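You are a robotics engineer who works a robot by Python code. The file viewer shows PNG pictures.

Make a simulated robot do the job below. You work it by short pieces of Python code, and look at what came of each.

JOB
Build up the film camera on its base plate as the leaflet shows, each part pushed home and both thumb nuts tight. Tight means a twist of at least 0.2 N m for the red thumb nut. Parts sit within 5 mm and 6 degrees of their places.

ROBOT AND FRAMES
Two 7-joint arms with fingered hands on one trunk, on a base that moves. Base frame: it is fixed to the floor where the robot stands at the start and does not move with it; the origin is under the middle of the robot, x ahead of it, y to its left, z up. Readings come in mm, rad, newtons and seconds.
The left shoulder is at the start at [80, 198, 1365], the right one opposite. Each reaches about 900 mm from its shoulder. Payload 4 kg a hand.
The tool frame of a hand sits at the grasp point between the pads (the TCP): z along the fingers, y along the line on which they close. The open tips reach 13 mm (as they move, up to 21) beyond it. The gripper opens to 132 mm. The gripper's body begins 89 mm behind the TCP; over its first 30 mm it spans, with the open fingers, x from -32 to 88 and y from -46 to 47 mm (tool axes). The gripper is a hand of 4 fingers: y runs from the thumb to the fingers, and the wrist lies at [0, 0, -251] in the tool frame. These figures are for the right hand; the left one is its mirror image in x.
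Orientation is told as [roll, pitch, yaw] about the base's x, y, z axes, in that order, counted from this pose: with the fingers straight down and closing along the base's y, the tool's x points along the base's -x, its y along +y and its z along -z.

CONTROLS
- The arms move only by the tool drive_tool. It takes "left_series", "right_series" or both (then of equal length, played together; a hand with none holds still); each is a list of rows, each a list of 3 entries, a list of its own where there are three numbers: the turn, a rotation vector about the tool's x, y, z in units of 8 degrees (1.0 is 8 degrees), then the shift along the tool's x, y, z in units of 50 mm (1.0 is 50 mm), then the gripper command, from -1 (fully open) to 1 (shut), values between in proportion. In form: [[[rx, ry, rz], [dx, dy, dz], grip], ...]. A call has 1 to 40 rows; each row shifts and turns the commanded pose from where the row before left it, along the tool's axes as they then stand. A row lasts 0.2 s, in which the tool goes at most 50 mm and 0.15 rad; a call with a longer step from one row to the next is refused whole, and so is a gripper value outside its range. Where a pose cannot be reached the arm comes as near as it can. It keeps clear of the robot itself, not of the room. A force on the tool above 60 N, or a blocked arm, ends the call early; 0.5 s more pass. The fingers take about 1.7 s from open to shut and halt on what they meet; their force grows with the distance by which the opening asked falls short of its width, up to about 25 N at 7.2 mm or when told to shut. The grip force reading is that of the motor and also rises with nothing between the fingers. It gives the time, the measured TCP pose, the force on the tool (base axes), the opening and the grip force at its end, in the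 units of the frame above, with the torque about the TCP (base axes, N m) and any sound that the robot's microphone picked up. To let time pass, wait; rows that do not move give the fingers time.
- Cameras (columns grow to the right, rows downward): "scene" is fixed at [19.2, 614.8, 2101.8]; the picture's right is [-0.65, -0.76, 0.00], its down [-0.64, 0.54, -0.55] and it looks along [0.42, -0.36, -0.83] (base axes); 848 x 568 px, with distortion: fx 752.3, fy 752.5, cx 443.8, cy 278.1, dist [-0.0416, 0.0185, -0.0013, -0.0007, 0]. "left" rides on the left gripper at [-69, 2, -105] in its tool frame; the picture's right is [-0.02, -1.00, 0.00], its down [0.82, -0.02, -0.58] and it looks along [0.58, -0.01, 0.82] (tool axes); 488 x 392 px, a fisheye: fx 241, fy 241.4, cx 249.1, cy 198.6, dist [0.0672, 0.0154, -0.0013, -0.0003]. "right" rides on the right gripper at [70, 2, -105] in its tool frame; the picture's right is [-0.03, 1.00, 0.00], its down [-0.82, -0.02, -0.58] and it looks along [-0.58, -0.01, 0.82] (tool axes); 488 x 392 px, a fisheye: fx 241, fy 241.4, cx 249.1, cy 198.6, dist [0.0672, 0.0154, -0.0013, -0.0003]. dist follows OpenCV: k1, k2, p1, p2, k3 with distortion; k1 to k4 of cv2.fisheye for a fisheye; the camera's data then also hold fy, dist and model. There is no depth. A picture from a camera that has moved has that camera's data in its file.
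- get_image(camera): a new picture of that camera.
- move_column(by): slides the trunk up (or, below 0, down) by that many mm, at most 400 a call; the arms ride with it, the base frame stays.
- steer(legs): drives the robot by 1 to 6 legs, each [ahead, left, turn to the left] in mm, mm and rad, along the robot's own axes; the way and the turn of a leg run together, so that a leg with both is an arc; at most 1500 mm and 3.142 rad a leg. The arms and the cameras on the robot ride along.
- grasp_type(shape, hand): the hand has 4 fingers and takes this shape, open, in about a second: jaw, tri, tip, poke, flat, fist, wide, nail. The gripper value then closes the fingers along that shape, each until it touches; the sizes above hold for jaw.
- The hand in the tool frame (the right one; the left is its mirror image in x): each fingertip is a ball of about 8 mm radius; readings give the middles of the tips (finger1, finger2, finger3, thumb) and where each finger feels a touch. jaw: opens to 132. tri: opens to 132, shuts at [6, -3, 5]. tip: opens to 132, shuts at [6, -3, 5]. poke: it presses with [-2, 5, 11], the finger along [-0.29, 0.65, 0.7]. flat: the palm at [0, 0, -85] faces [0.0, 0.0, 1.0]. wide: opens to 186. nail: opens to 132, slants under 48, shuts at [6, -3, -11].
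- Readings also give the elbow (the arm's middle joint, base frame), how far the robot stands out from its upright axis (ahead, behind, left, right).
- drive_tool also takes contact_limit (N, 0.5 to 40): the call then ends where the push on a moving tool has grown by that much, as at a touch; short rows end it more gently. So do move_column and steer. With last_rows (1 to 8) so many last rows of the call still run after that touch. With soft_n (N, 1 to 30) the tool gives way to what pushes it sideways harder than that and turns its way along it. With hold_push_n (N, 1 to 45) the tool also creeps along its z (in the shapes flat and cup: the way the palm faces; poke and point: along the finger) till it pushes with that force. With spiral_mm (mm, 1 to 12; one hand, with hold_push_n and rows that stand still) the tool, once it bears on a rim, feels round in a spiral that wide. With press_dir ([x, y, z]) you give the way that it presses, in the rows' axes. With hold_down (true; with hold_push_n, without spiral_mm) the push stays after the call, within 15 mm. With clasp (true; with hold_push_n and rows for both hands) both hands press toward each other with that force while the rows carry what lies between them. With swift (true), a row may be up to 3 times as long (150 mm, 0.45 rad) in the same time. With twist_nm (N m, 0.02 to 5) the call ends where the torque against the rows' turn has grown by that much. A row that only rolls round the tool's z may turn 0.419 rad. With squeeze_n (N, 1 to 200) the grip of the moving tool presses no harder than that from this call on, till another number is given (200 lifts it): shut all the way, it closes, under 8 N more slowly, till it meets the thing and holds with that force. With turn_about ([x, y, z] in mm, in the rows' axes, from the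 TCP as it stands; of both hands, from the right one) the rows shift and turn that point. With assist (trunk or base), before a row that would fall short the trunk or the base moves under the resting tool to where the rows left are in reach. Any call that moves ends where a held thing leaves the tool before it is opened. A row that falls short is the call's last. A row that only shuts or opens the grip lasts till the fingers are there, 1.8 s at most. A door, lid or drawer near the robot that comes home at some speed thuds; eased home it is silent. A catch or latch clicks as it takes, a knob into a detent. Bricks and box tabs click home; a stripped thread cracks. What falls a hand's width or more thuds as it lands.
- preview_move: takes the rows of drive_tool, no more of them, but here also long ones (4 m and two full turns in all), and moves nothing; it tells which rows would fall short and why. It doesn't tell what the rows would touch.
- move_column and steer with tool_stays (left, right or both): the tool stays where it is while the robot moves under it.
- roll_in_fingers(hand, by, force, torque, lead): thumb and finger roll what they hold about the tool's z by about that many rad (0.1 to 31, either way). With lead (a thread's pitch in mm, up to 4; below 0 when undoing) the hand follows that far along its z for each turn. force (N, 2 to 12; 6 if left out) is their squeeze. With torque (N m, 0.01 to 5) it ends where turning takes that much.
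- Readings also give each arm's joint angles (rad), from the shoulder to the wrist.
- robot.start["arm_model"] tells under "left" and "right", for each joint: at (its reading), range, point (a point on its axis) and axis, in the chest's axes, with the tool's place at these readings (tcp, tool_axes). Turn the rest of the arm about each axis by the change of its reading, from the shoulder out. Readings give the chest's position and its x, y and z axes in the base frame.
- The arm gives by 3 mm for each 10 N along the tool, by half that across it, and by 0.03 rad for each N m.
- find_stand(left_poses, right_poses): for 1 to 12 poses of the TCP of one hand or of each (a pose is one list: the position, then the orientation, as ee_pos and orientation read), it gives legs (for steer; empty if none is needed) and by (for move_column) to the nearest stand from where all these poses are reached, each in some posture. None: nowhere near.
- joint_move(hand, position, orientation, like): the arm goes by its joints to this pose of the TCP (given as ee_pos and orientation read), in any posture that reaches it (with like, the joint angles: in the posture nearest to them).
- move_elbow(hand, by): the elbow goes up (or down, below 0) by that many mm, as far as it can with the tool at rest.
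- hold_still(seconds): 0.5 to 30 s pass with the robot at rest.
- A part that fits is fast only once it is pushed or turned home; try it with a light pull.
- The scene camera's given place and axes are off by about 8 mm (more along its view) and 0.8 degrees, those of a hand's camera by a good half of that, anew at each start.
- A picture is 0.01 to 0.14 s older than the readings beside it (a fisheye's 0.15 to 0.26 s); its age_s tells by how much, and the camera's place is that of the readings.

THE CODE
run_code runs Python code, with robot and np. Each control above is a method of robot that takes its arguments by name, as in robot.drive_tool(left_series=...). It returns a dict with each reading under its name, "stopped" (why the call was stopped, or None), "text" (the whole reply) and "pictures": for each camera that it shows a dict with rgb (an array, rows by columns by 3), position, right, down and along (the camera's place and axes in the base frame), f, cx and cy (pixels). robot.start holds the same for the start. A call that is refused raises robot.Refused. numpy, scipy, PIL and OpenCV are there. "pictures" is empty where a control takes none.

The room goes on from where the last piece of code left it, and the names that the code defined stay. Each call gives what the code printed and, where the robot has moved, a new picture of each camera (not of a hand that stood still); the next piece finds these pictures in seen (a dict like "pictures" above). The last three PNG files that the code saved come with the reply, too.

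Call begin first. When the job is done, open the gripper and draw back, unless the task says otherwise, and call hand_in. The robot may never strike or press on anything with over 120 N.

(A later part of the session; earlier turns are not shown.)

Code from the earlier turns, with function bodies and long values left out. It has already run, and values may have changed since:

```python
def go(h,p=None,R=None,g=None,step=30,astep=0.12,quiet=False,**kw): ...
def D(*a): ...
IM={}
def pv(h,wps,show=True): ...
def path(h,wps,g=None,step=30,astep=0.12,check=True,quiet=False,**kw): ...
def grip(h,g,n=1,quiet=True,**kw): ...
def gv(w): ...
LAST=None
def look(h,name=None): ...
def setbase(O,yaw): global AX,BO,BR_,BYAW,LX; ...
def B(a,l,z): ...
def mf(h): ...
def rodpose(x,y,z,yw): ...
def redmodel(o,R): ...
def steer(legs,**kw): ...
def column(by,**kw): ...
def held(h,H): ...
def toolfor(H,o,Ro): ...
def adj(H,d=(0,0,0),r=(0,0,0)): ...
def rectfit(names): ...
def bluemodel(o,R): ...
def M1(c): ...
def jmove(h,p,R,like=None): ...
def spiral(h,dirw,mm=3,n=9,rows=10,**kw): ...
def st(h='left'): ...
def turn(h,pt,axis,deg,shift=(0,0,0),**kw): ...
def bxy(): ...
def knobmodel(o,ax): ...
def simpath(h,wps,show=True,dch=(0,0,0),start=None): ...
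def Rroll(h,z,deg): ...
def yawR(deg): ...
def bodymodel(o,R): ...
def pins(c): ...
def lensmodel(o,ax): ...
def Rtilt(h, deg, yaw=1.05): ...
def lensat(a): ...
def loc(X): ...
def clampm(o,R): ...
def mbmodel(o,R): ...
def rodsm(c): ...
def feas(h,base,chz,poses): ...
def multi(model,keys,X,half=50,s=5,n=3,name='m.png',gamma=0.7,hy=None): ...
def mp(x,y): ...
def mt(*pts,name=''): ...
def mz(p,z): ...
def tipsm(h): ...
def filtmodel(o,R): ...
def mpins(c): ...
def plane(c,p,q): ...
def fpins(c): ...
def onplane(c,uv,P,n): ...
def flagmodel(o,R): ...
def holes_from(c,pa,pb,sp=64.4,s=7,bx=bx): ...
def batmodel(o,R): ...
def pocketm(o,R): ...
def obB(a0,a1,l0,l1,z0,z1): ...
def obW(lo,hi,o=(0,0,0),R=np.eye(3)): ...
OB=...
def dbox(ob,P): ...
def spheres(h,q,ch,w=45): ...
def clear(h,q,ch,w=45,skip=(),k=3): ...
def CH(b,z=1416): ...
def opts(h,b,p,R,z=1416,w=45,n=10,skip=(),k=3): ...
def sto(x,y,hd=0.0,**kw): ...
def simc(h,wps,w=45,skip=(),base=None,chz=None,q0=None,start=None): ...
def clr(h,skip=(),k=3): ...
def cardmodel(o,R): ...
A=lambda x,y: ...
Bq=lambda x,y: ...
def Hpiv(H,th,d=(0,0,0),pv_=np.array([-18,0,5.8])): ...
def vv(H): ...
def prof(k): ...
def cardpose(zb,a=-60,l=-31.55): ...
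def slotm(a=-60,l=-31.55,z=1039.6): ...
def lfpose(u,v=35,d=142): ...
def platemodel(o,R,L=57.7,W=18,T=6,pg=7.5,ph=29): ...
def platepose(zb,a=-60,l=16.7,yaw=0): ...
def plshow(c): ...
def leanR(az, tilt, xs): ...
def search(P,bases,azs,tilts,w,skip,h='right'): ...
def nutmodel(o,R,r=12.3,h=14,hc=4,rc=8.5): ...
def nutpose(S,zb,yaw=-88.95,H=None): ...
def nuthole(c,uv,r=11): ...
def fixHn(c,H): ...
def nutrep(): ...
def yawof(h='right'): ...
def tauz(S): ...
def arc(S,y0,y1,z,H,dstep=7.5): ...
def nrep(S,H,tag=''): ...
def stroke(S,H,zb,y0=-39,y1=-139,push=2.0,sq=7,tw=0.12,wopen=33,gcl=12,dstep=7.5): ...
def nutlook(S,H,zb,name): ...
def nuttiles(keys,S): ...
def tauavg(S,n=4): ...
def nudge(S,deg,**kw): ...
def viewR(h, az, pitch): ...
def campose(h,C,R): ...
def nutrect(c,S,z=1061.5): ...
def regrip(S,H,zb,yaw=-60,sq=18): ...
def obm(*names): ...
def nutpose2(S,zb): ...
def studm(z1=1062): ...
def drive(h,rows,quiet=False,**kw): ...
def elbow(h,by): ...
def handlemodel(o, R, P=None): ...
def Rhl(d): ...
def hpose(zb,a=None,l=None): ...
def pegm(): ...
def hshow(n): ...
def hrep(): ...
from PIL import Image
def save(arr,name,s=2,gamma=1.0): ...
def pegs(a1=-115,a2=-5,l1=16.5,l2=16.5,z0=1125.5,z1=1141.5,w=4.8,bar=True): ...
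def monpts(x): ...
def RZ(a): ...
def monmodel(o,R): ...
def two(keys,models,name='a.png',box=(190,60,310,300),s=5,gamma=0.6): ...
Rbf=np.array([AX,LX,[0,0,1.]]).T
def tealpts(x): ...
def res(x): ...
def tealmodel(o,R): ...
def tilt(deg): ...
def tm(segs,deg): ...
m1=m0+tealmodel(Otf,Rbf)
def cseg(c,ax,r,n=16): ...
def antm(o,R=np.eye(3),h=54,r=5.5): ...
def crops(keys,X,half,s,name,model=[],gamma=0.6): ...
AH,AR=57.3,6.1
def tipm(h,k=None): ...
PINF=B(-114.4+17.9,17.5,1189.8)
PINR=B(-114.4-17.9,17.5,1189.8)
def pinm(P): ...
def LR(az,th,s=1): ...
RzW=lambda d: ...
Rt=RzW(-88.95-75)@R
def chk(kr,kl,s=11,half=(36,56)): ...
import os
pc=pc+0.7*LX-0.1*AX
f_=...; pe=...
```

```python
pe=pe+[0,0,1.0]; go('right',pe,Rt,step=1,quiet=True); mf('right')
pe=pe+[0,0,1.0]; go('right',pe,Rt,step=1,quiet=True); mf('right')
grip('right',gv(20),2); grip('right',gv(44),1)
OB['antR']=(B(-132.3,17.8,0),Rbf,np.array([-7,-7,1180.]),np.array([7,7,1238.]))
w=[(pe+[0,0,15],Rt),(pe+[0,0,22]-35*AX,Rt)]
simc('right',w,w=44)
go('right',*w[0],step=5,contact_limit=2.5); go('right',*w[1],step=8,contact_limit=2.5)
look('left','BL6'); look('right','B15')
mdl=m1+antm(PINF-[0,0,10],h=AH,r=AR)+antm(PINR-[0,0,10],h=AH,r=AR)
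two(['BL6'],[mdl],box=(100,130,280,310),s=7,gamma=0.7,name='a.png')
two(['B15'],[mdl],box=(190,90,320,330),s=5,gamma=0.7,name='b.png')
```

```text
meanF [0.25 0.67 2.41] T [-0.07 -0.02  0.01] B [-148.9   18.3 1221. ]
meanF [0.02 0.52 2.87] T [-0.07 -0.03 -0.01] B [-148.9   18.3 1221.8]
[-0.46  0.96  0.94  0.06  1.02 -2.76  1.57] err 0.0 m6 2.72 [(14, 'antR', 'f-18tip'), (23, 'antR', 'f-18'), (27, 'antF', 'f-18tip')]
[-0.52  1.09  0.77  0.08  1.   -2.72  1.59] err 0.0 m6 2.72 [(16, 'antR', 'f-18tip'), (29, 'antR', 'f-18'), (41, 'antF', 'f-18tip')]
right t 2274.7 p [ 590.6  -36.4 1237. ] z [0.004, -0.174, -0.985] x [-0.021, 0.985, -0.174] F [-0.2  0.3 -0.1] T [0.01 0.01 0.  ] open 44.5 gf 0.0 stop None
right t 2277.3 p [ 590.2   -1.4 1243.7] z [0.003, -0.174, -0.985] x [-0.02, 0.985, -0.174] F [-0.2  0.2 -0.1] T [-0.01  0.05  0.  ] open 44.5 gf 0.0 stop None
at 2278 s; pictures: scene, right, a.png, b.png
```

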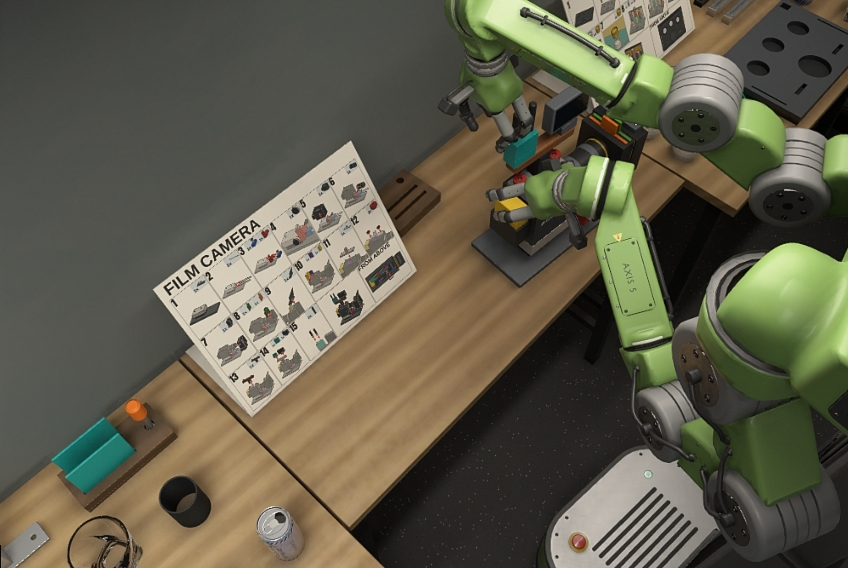

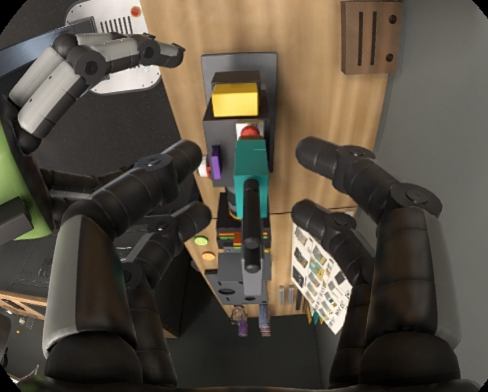

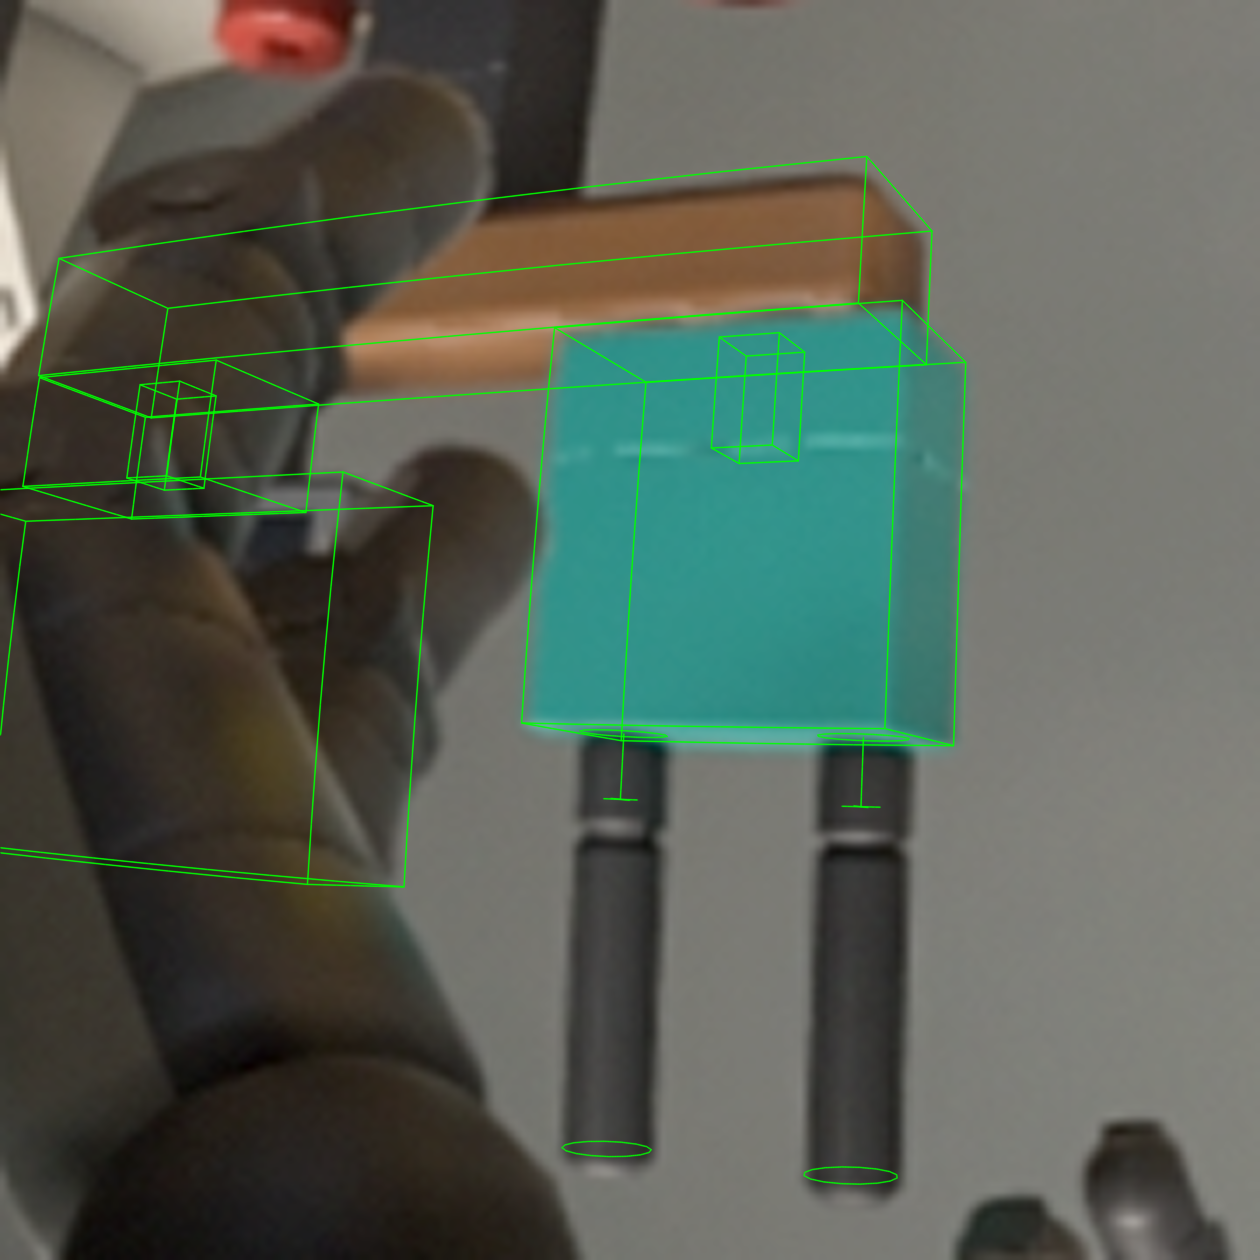

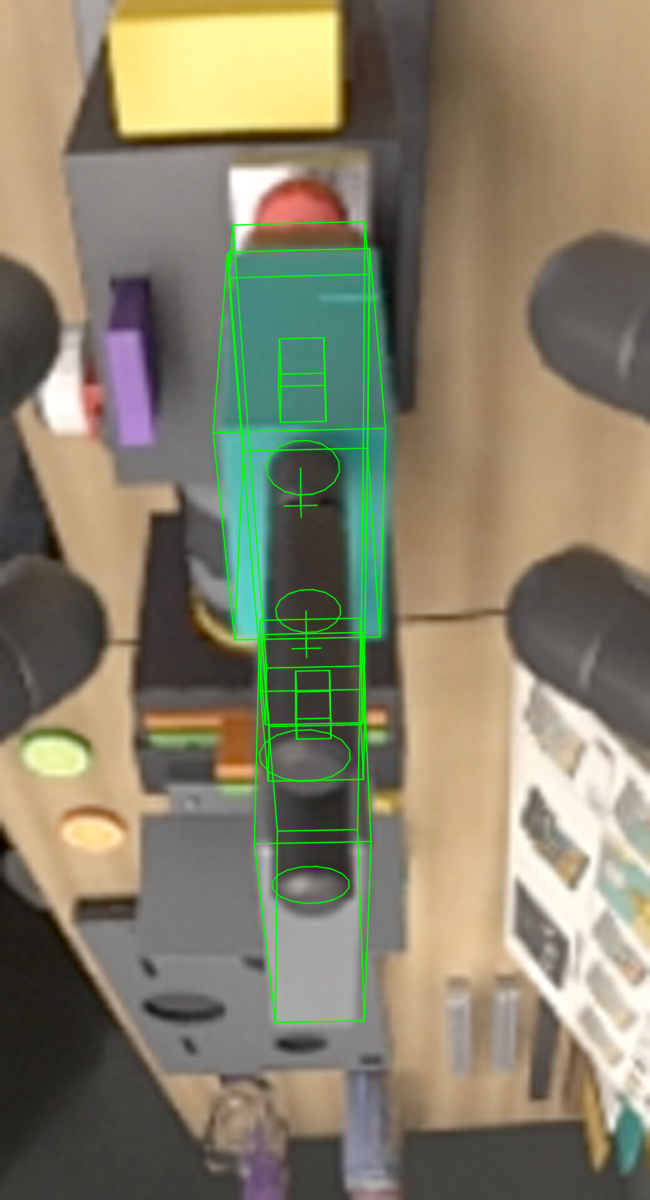

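```python
sto(-11,-15); clr('right'); clr('left')
sto(-150,-15); clr('right'); clr('left')
look('scene','S9'); look('left','F0'); look('right','F1')
save(IM['S9']['rgb'][50:300,440:700],'a.png',6,0.8); save(IM['F0']['rgb'][::-1,::-1],'b.png',3,0.6)
```

```text
base [-9.9, -15.6, 0.003] chest [-8.4, -10.4, 1408.8] stop None
left t 2279.8 p [ 509.2   42.9 1158.4] z [0.645, -0.169, -0.745] x [0.724, -0.176, 0.667] F [ 0.2  0.3 -0.2] T [-0.03  0.02 -0.05] open 99.7 gf 0.0 stop None
right t 2279.8 p [ 589.4   45.  1244. ] z [0.005, -0.176, -0.984] x [-0.024, 0.984, -0.176] F [-0.1  0.3 -0.4] T [-0.03 -0.03  0.01] open 44.5 gf 0.1 stop None
right [-0.52  1.1   0.8   0.02  0.94 -2.66  1.54] [(66, 'antR', 'f-18tip'), (74, 'antR', 'f-18'), (79, 'teal', 'f-18tip')]
left [-0.36 -0.83  1.64  1.37  0.46 -1.73 -0.94] [(62, 'teal', 'f+18tip'), (71, 'antR', 'f+18tip'), (73, 'teal', 'f+18')]
base [-150.6, -14.1, -0.007] chest [-154.7, -11.0, 1408.4] stop None
left t 2281.7 p [ 364.9   35.  1160.3] z [0.647, -0.172, -0.742] x [0.719, -0.184, 0.67] F [-0.3 -0.3 -0.6] T [ 0.   -0.02  0.01] open 99.7 gf 0.0 stop None
right t 2281.7 p [ 445.5   37.3 1246. ] z [0.008, -0.173, -0.985] x [-0.016, 0.985, -0.173] F [-1.2 -0.1 -0.6] T [-0.01  0.03  0.03] open 44.7 gf 0.1 stop None
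right [-0.52  1.1   0.8   0.02  0.94 -2.66  1.54] [(113, 'antR', 'f-18'), (119, 'antR', 'f-18tip'), (123, 'teal', 'f-18tip')]
left [-0.36 -0.83  1.64  1.36  0.46 -1.73 -0.94] [(204, 'teal', 'f+18tip'), (205, 'body', 'f+18tip'), (207, 'bat', 'f+18tip')]
at 2283 s; pictures: scene, right, left, a.png, b.png
```

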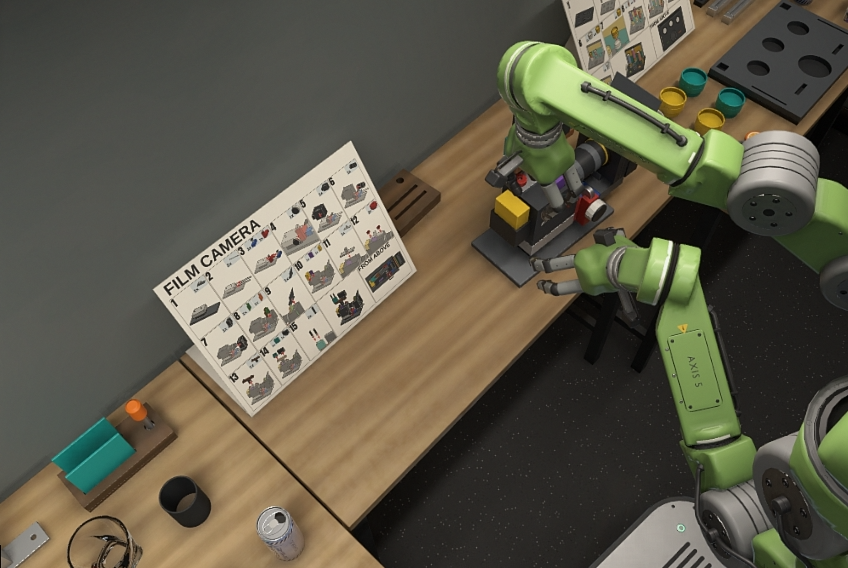

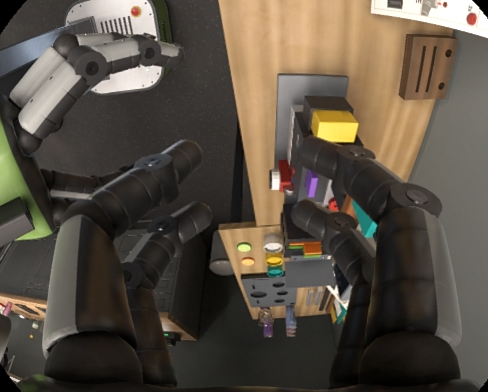

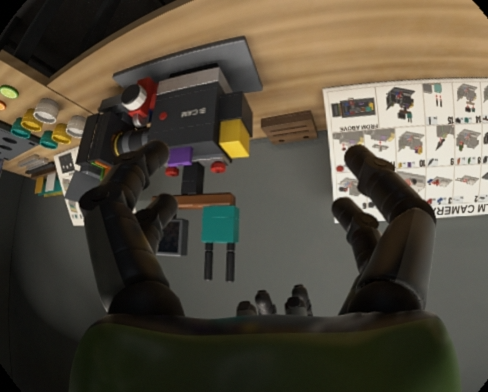

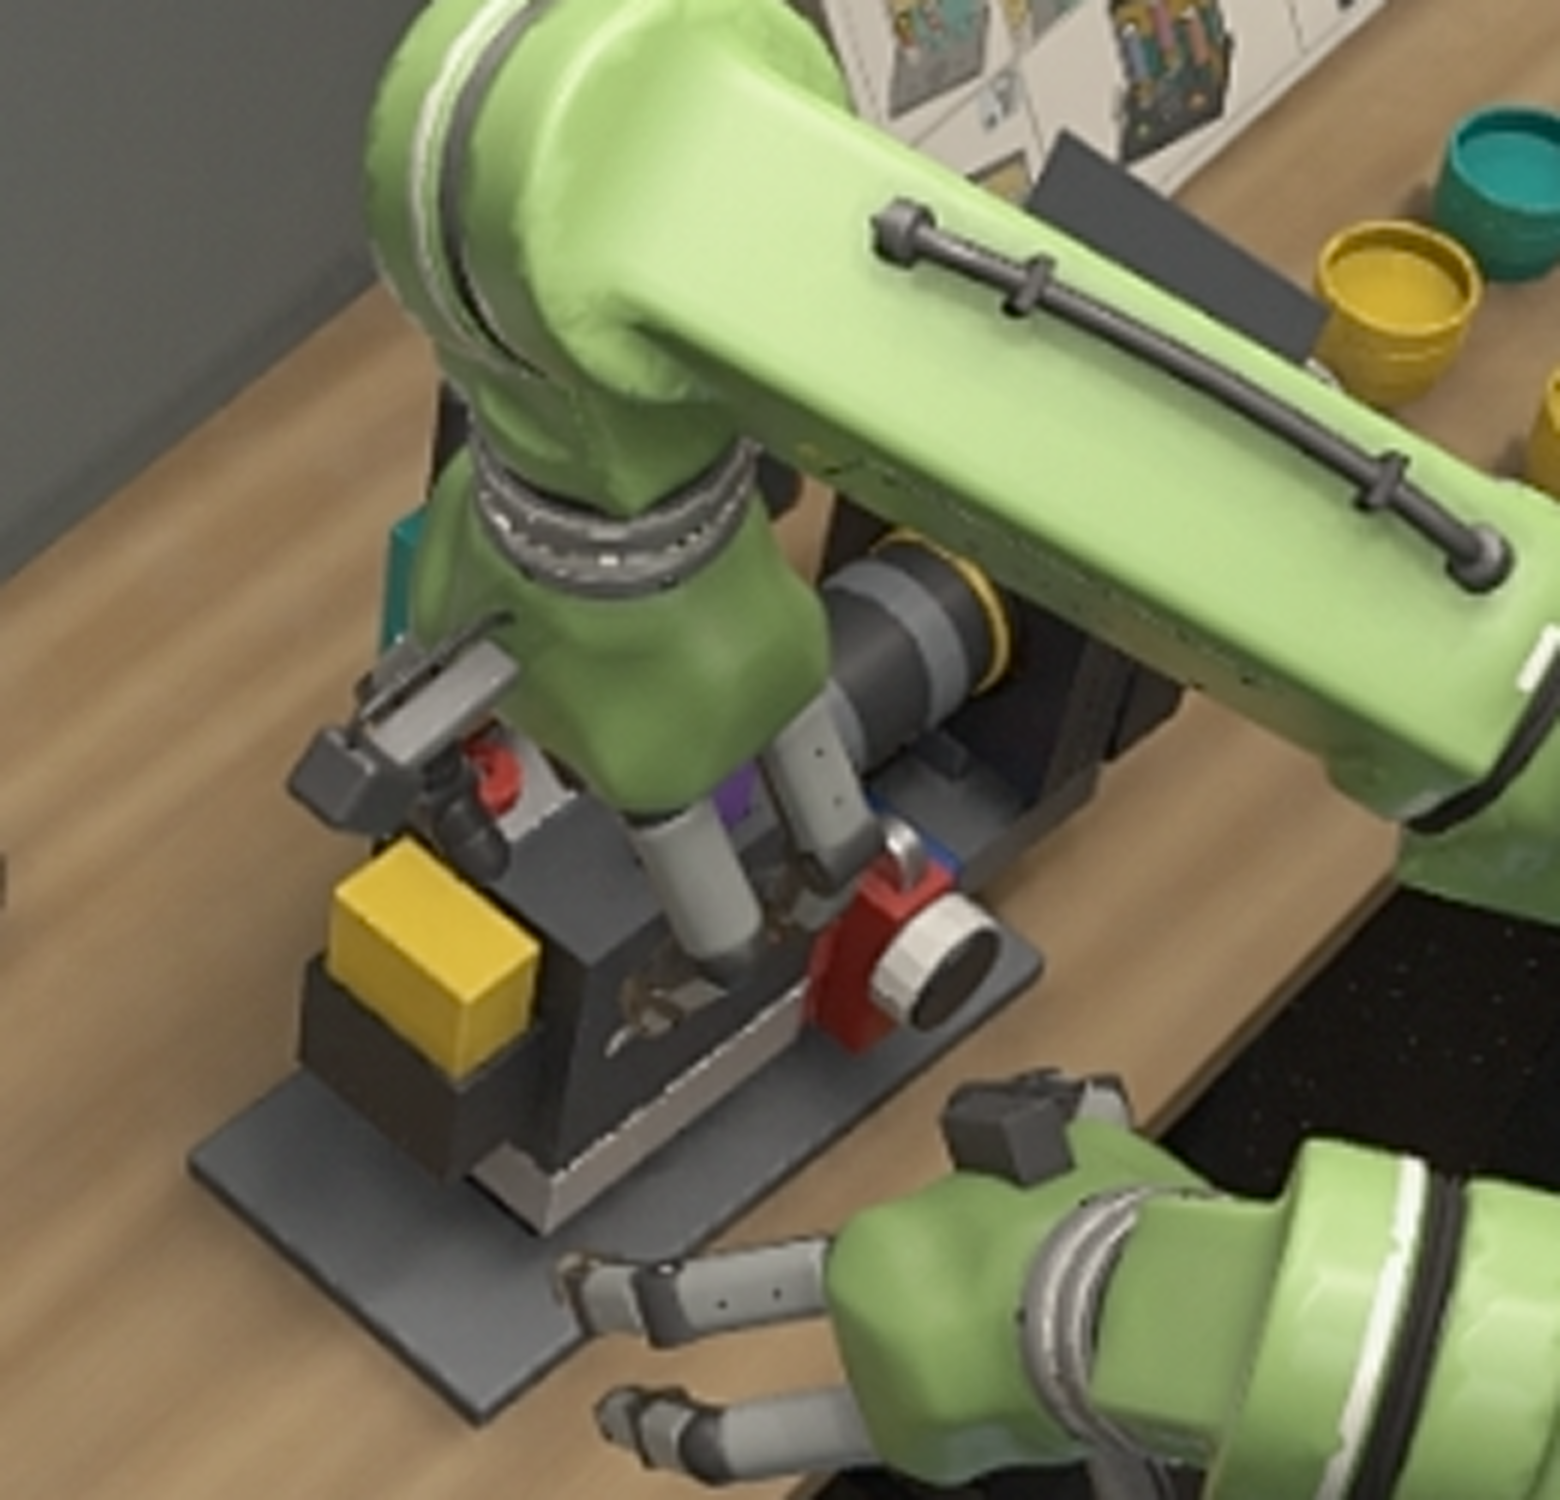

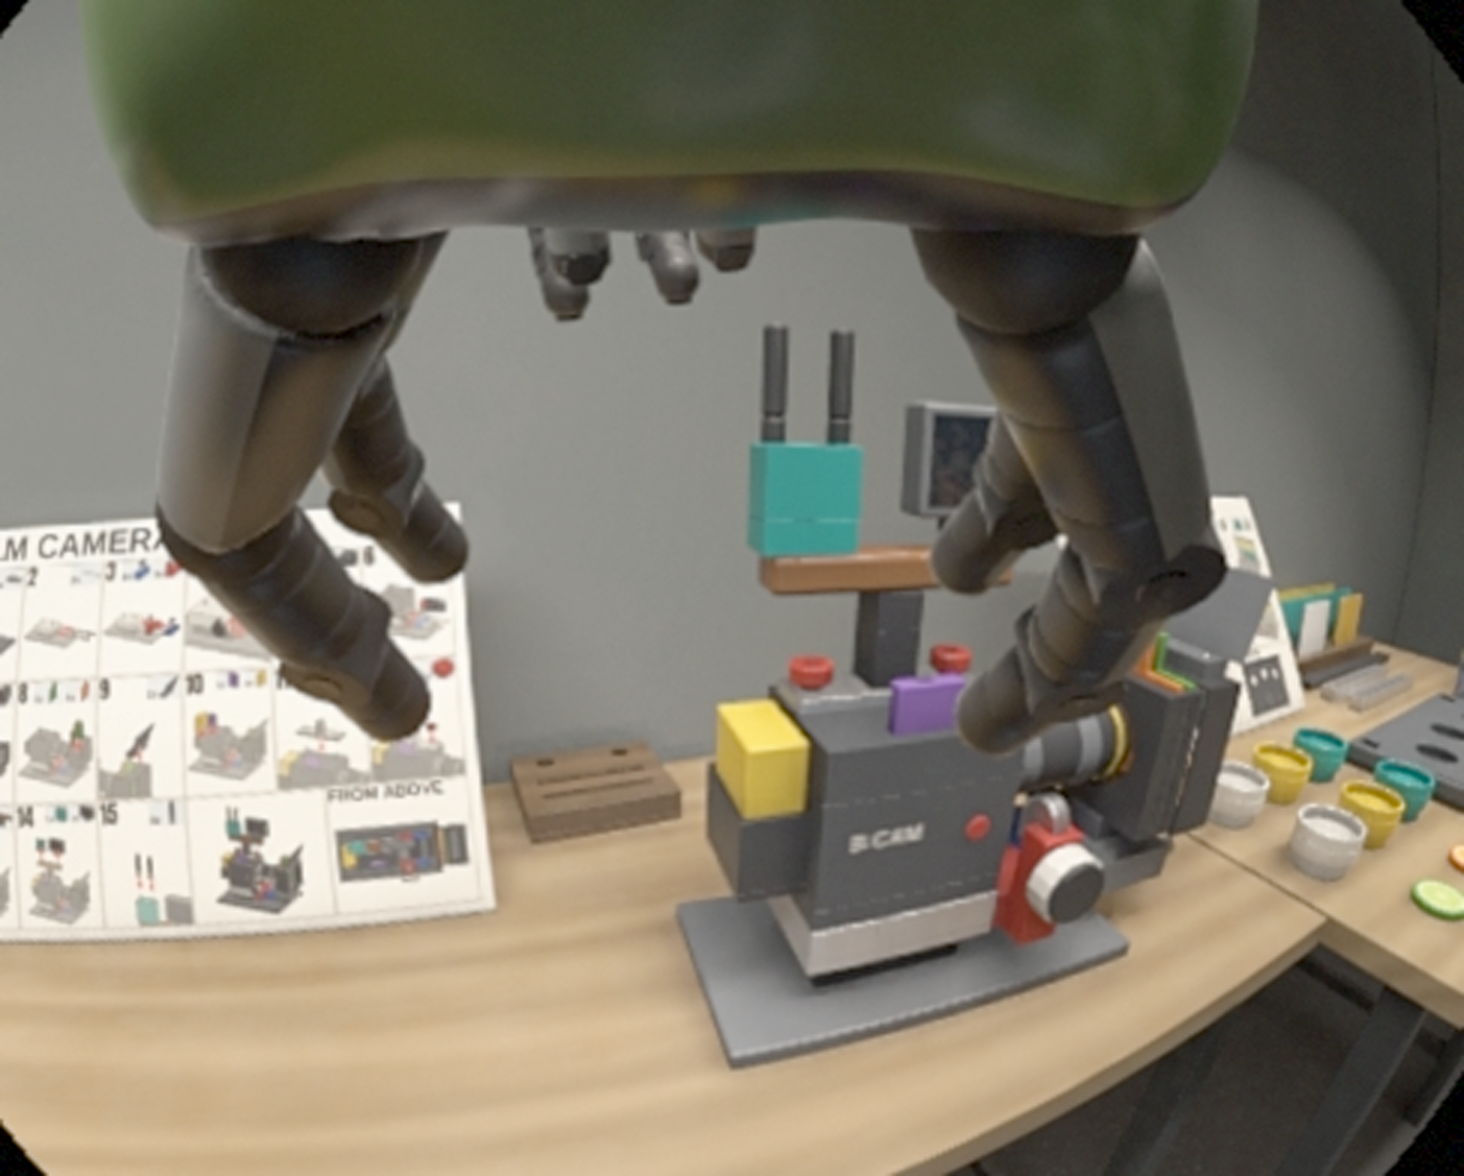

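```python
wr=[(np.array([440,-120,1230.]),D(0,0,-70)),(np.array([400,-260,1160.]),LR(0,25,-1))]
simc('right',wr,w=100); ok=pv('right',wr)
path('right',wr,step=20,astep=0.1)
grip('right',-1,1,squeeze_n=200); grip('left',-1,1,squeeze_n=200)
clr('right'); clr('left'); print(LAST['right_joint angles'])
sto(-150,-170); clr('right'); clr('left')
look('scene','S10'); look('left','F2'); look('right','F3')
save(IM['S10']['rgb'][50:300,440:700],'a.png',6,0.8); save(IM['F2']['rgb'][::-1,::-1],'b.png',3,0.6); save(IM['F3']['rgb'][::-1,::-1],'c.png',3,0.6)
```

```text
[-0.18  0.59  1.4   0.06  1.27 -2.83  1.09] err 1.1 m6 2.76 [(68, 'antR', 'f-18'), (70, 'antF', 'f-18'), (70, 'antR', 'f-18tip')]
[ 0.13 -0.06  1.02  1.5   1.24 -2.73 -0.49] err 0.0 m6 2.73 [(77, 'mon', 'f-18tip'), (80, 'mon', 'f-18'), (81, 'antF', 'f-18')]
preview 13 ['every row is in reach']
right t 2287.9 p [ 399.6 -258.9 1160.9] z [0.422, 0.001, -0.906] x [-0.906, 0.002, -0.422] F [-1.4  0.   0.3] T [ 0.   -0.02  0.06] open 44.7 gf 0.0 stop None
right [ 0.12 -0.24  1.32  1.27  1.02 -2.47 -0.7 ] [(108, 'flag', 'f-18tip'), (122, 'flag', 'f-18'), (134, 'flag', 'f+18tip')]
left [-0.36 -0.87  1.67  1.34  0.44 -1.69 -0.96] [(203, 'body', 'f+18tip'), (203, 'teal', 'f+18tip'), (204, 'card', 'f+18tip')]
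[0.12, -0.237, 1.316, 1.267, 1.018, -2.466, -0.703]
base [-149.3, -169.2, 0.005] chest [-150.0, -172.2, 1413.0] stop None
left t 2293.2 p [ 367.8 -119.7 1158.9] z [0.648, -0.163, -0.744] x [0.722, -0.179, 0.668] F [0.  0.7 0.4] T [ 0.01 -0.02  0.01] open 132.1 gf 0.1 stop None
right t 2293.2 p [ 401.9 -411.3 1159.6] z [0.42, 0.007, -0.908] x [-0.908, -0.003, -0.42] F [-0.1 -1.1 -0.4] T [0.04 0.   0.03] open 131.7 gf 0.0 stop None
right [ 0.12 -0.24  1.32  1.27  1.02 -2.47 -0.7 ] [(105, 'flag', 'f-18tip'), (119, 'flag', 'f-18'), (130, 'flag', 'f+18tip')]
left [-0.36 -0.87  1.67  1.34  0.44 -1.69 -0.96] [(168, 'teal', 'f+18tip'), (171, 'card', 'f+18tip'), (173, 'bar', 'f+18tip')]
at 2294 s; pictures: scene, right, left, a.png, b.png, c.png
```

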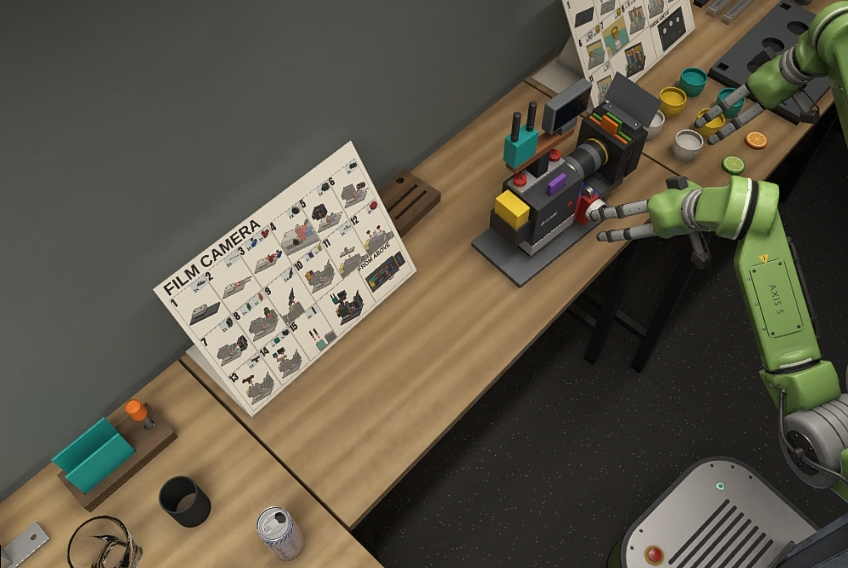

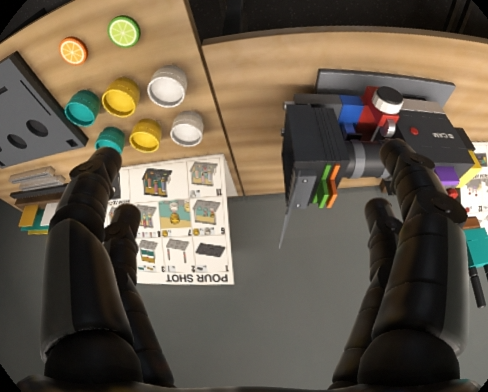

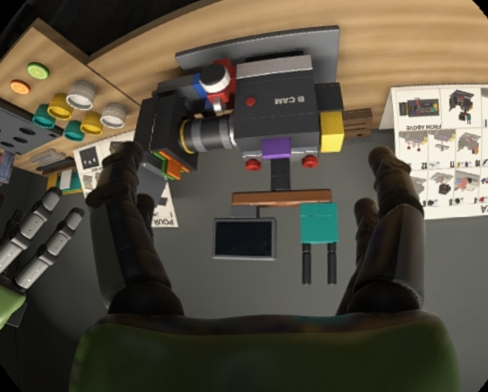

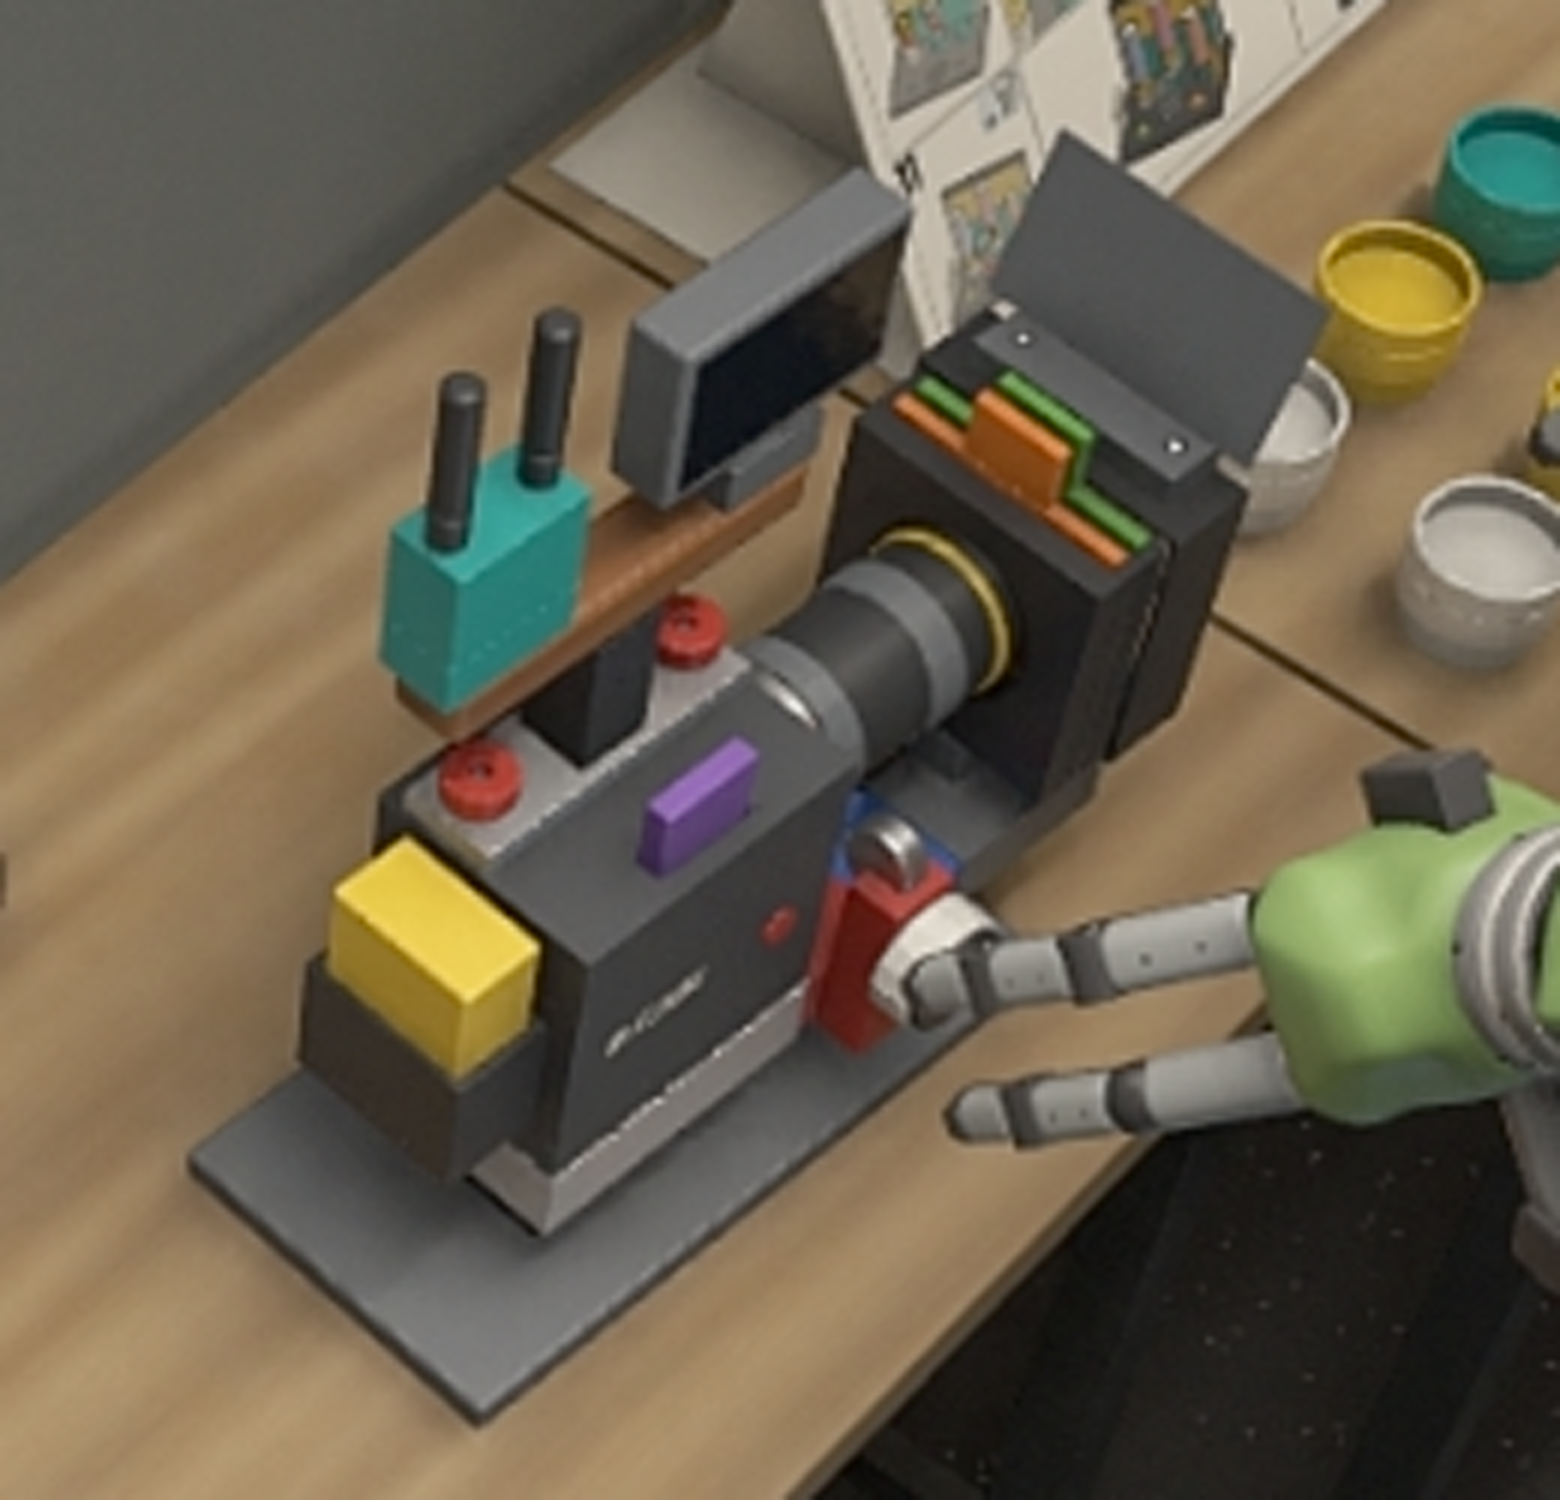

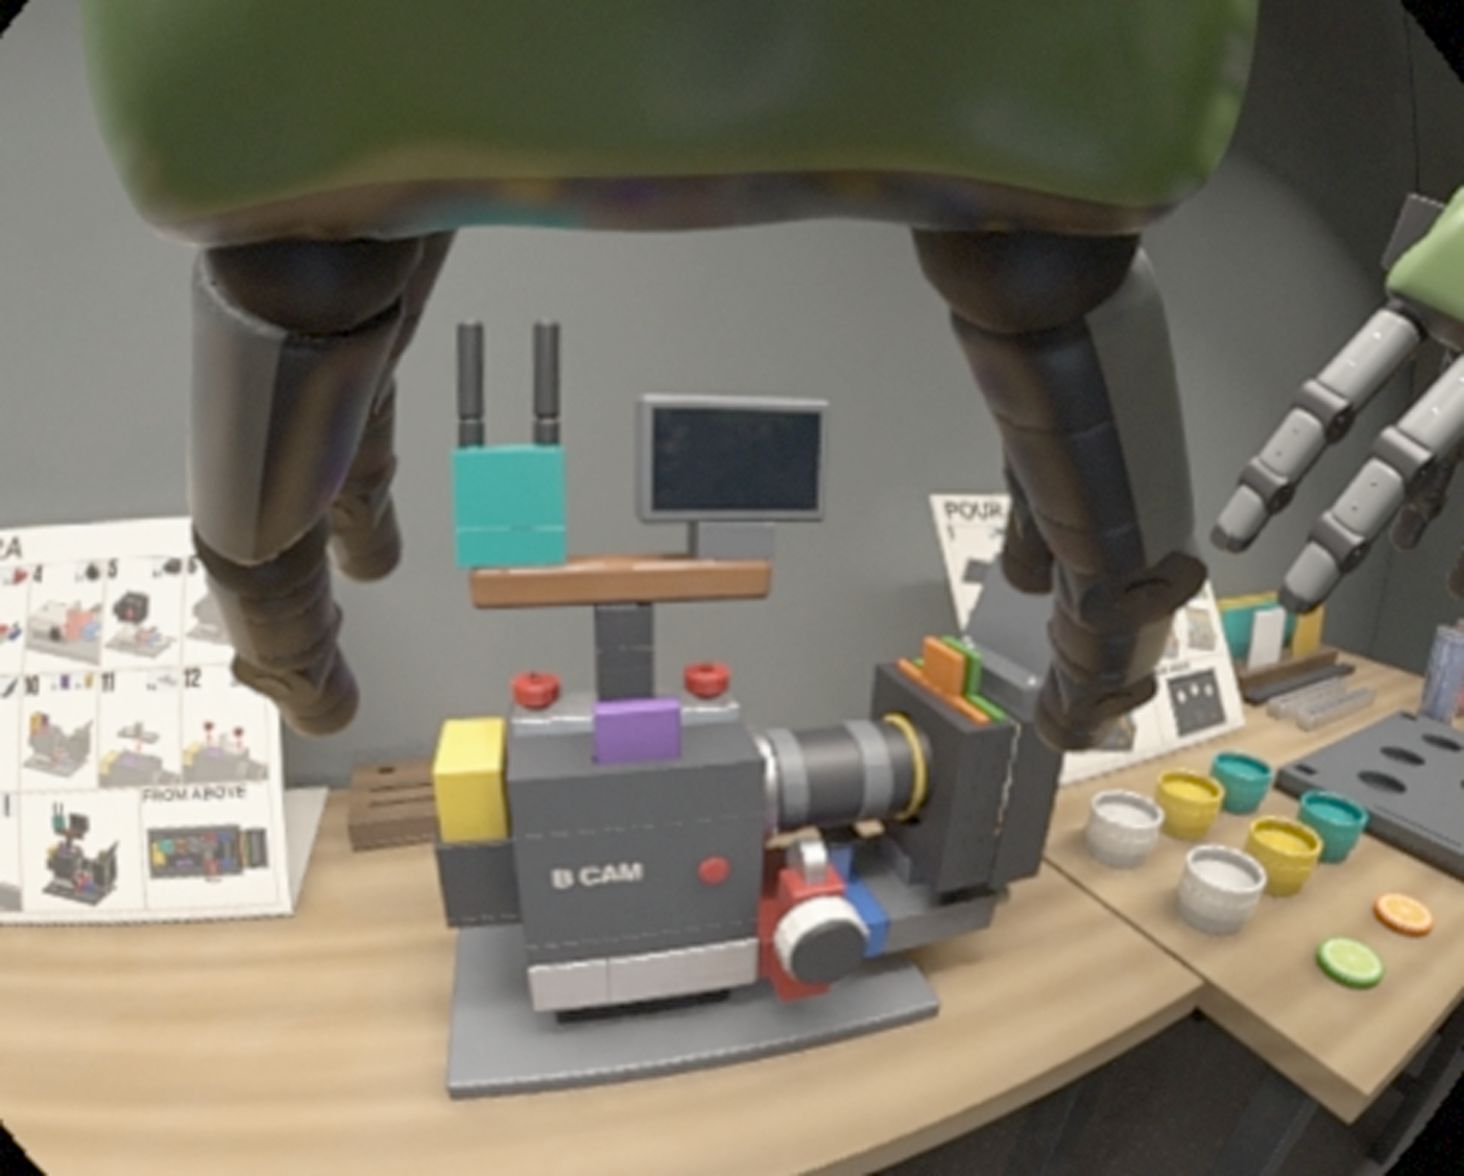

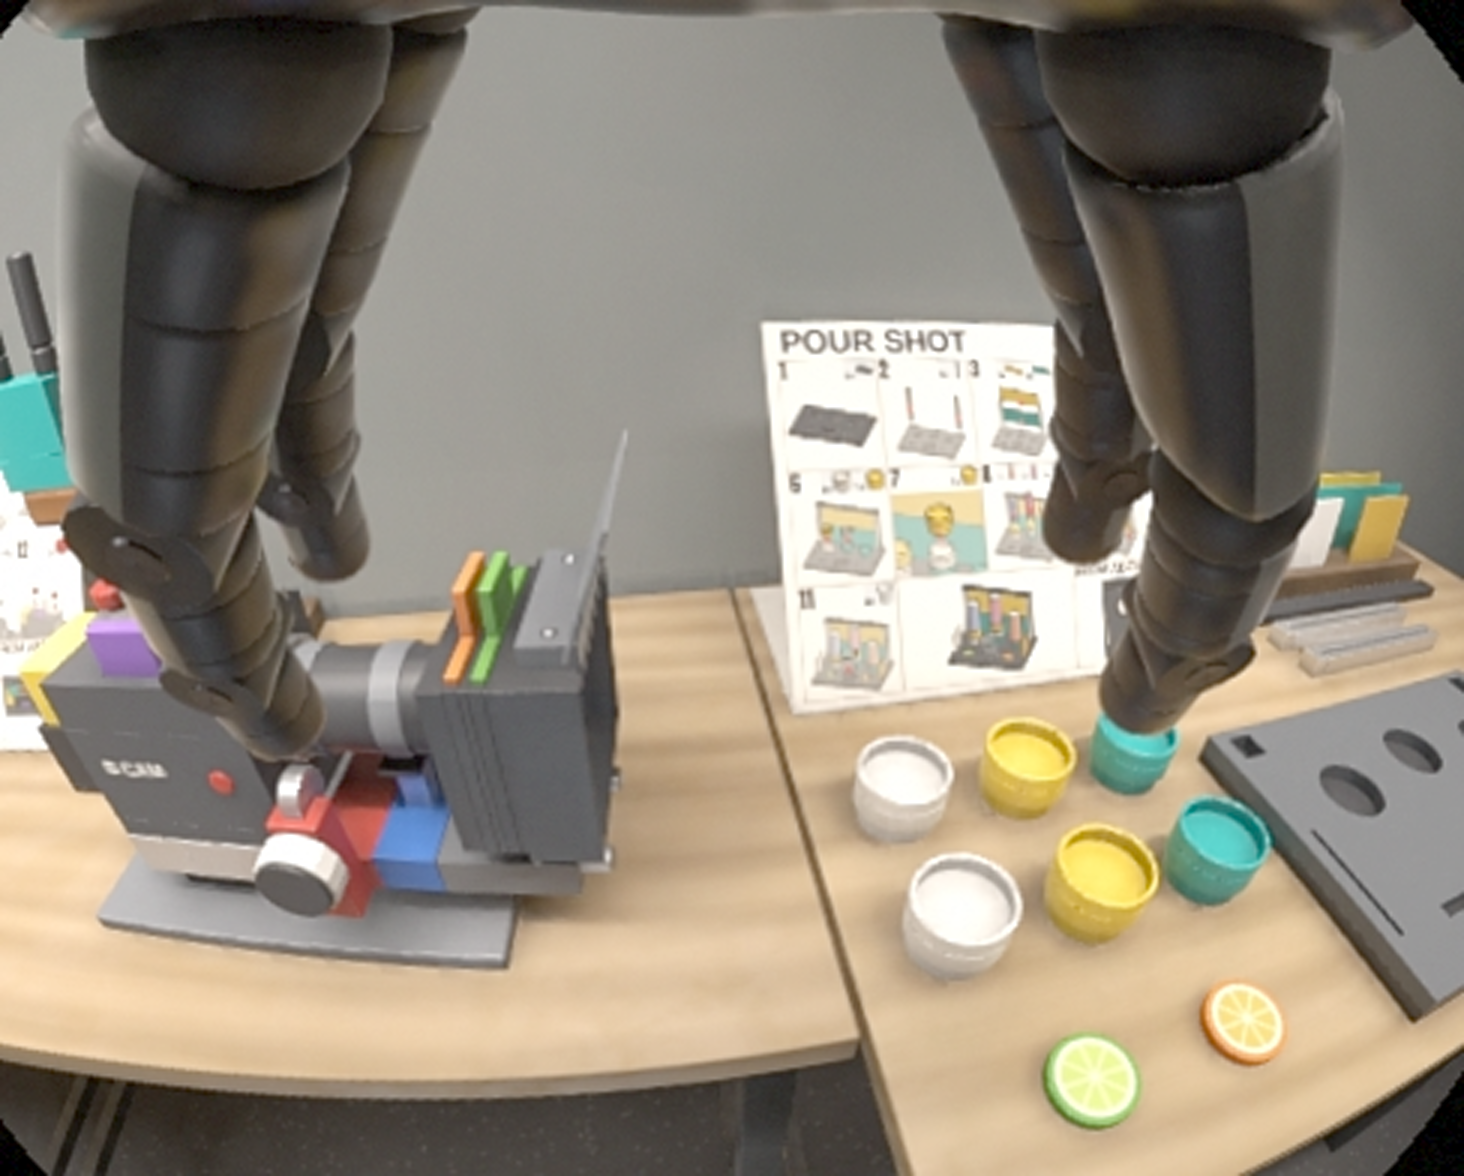

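```python
robot.hold_still(seconds=6)
look('left','F4')
two(['F4'],[mdl],box=(200,150,360,300),s=7,gamma=0.7,name='a.png')
sto(-300,-170)
look('scene','S11')
a0=robot.start['pictures']['scene']['rgb']; a1=IM['S11']['rgb']
Image.fromarray(np.hstack([a0,a1])).save('b.png')
k=IM['LB3']['rgb'][0:150,0:320][::-1,::-1]; save(k,'c.png',5,0.8)
```

```text
base [-303.8, -169.9, -0.004] chest [-303.5, -170.9, 1413.2] stop None
left t 2302.7 p [ 215.9 -118.  1159.8] z [0.647, -0.166, -0.744] x [0.722, -0.18, 0.668] F [ 0.  -0.3  0.6] T [0.02 0.01 0.02] open 132.1 gf 0.0 stop None
right t 2302.7 p [ 248.7 -411.  1161.1] z [0.422, 0.002, -0.906] x [-0.906, 0.002, -0.422] F [0.6 0.5 0. ] T [0.03 0.03 0.  ] open 131.7 gf 0.0 stop None
at 2303 s; pictures: scene, right, left, a.png, b.png, c.png
```

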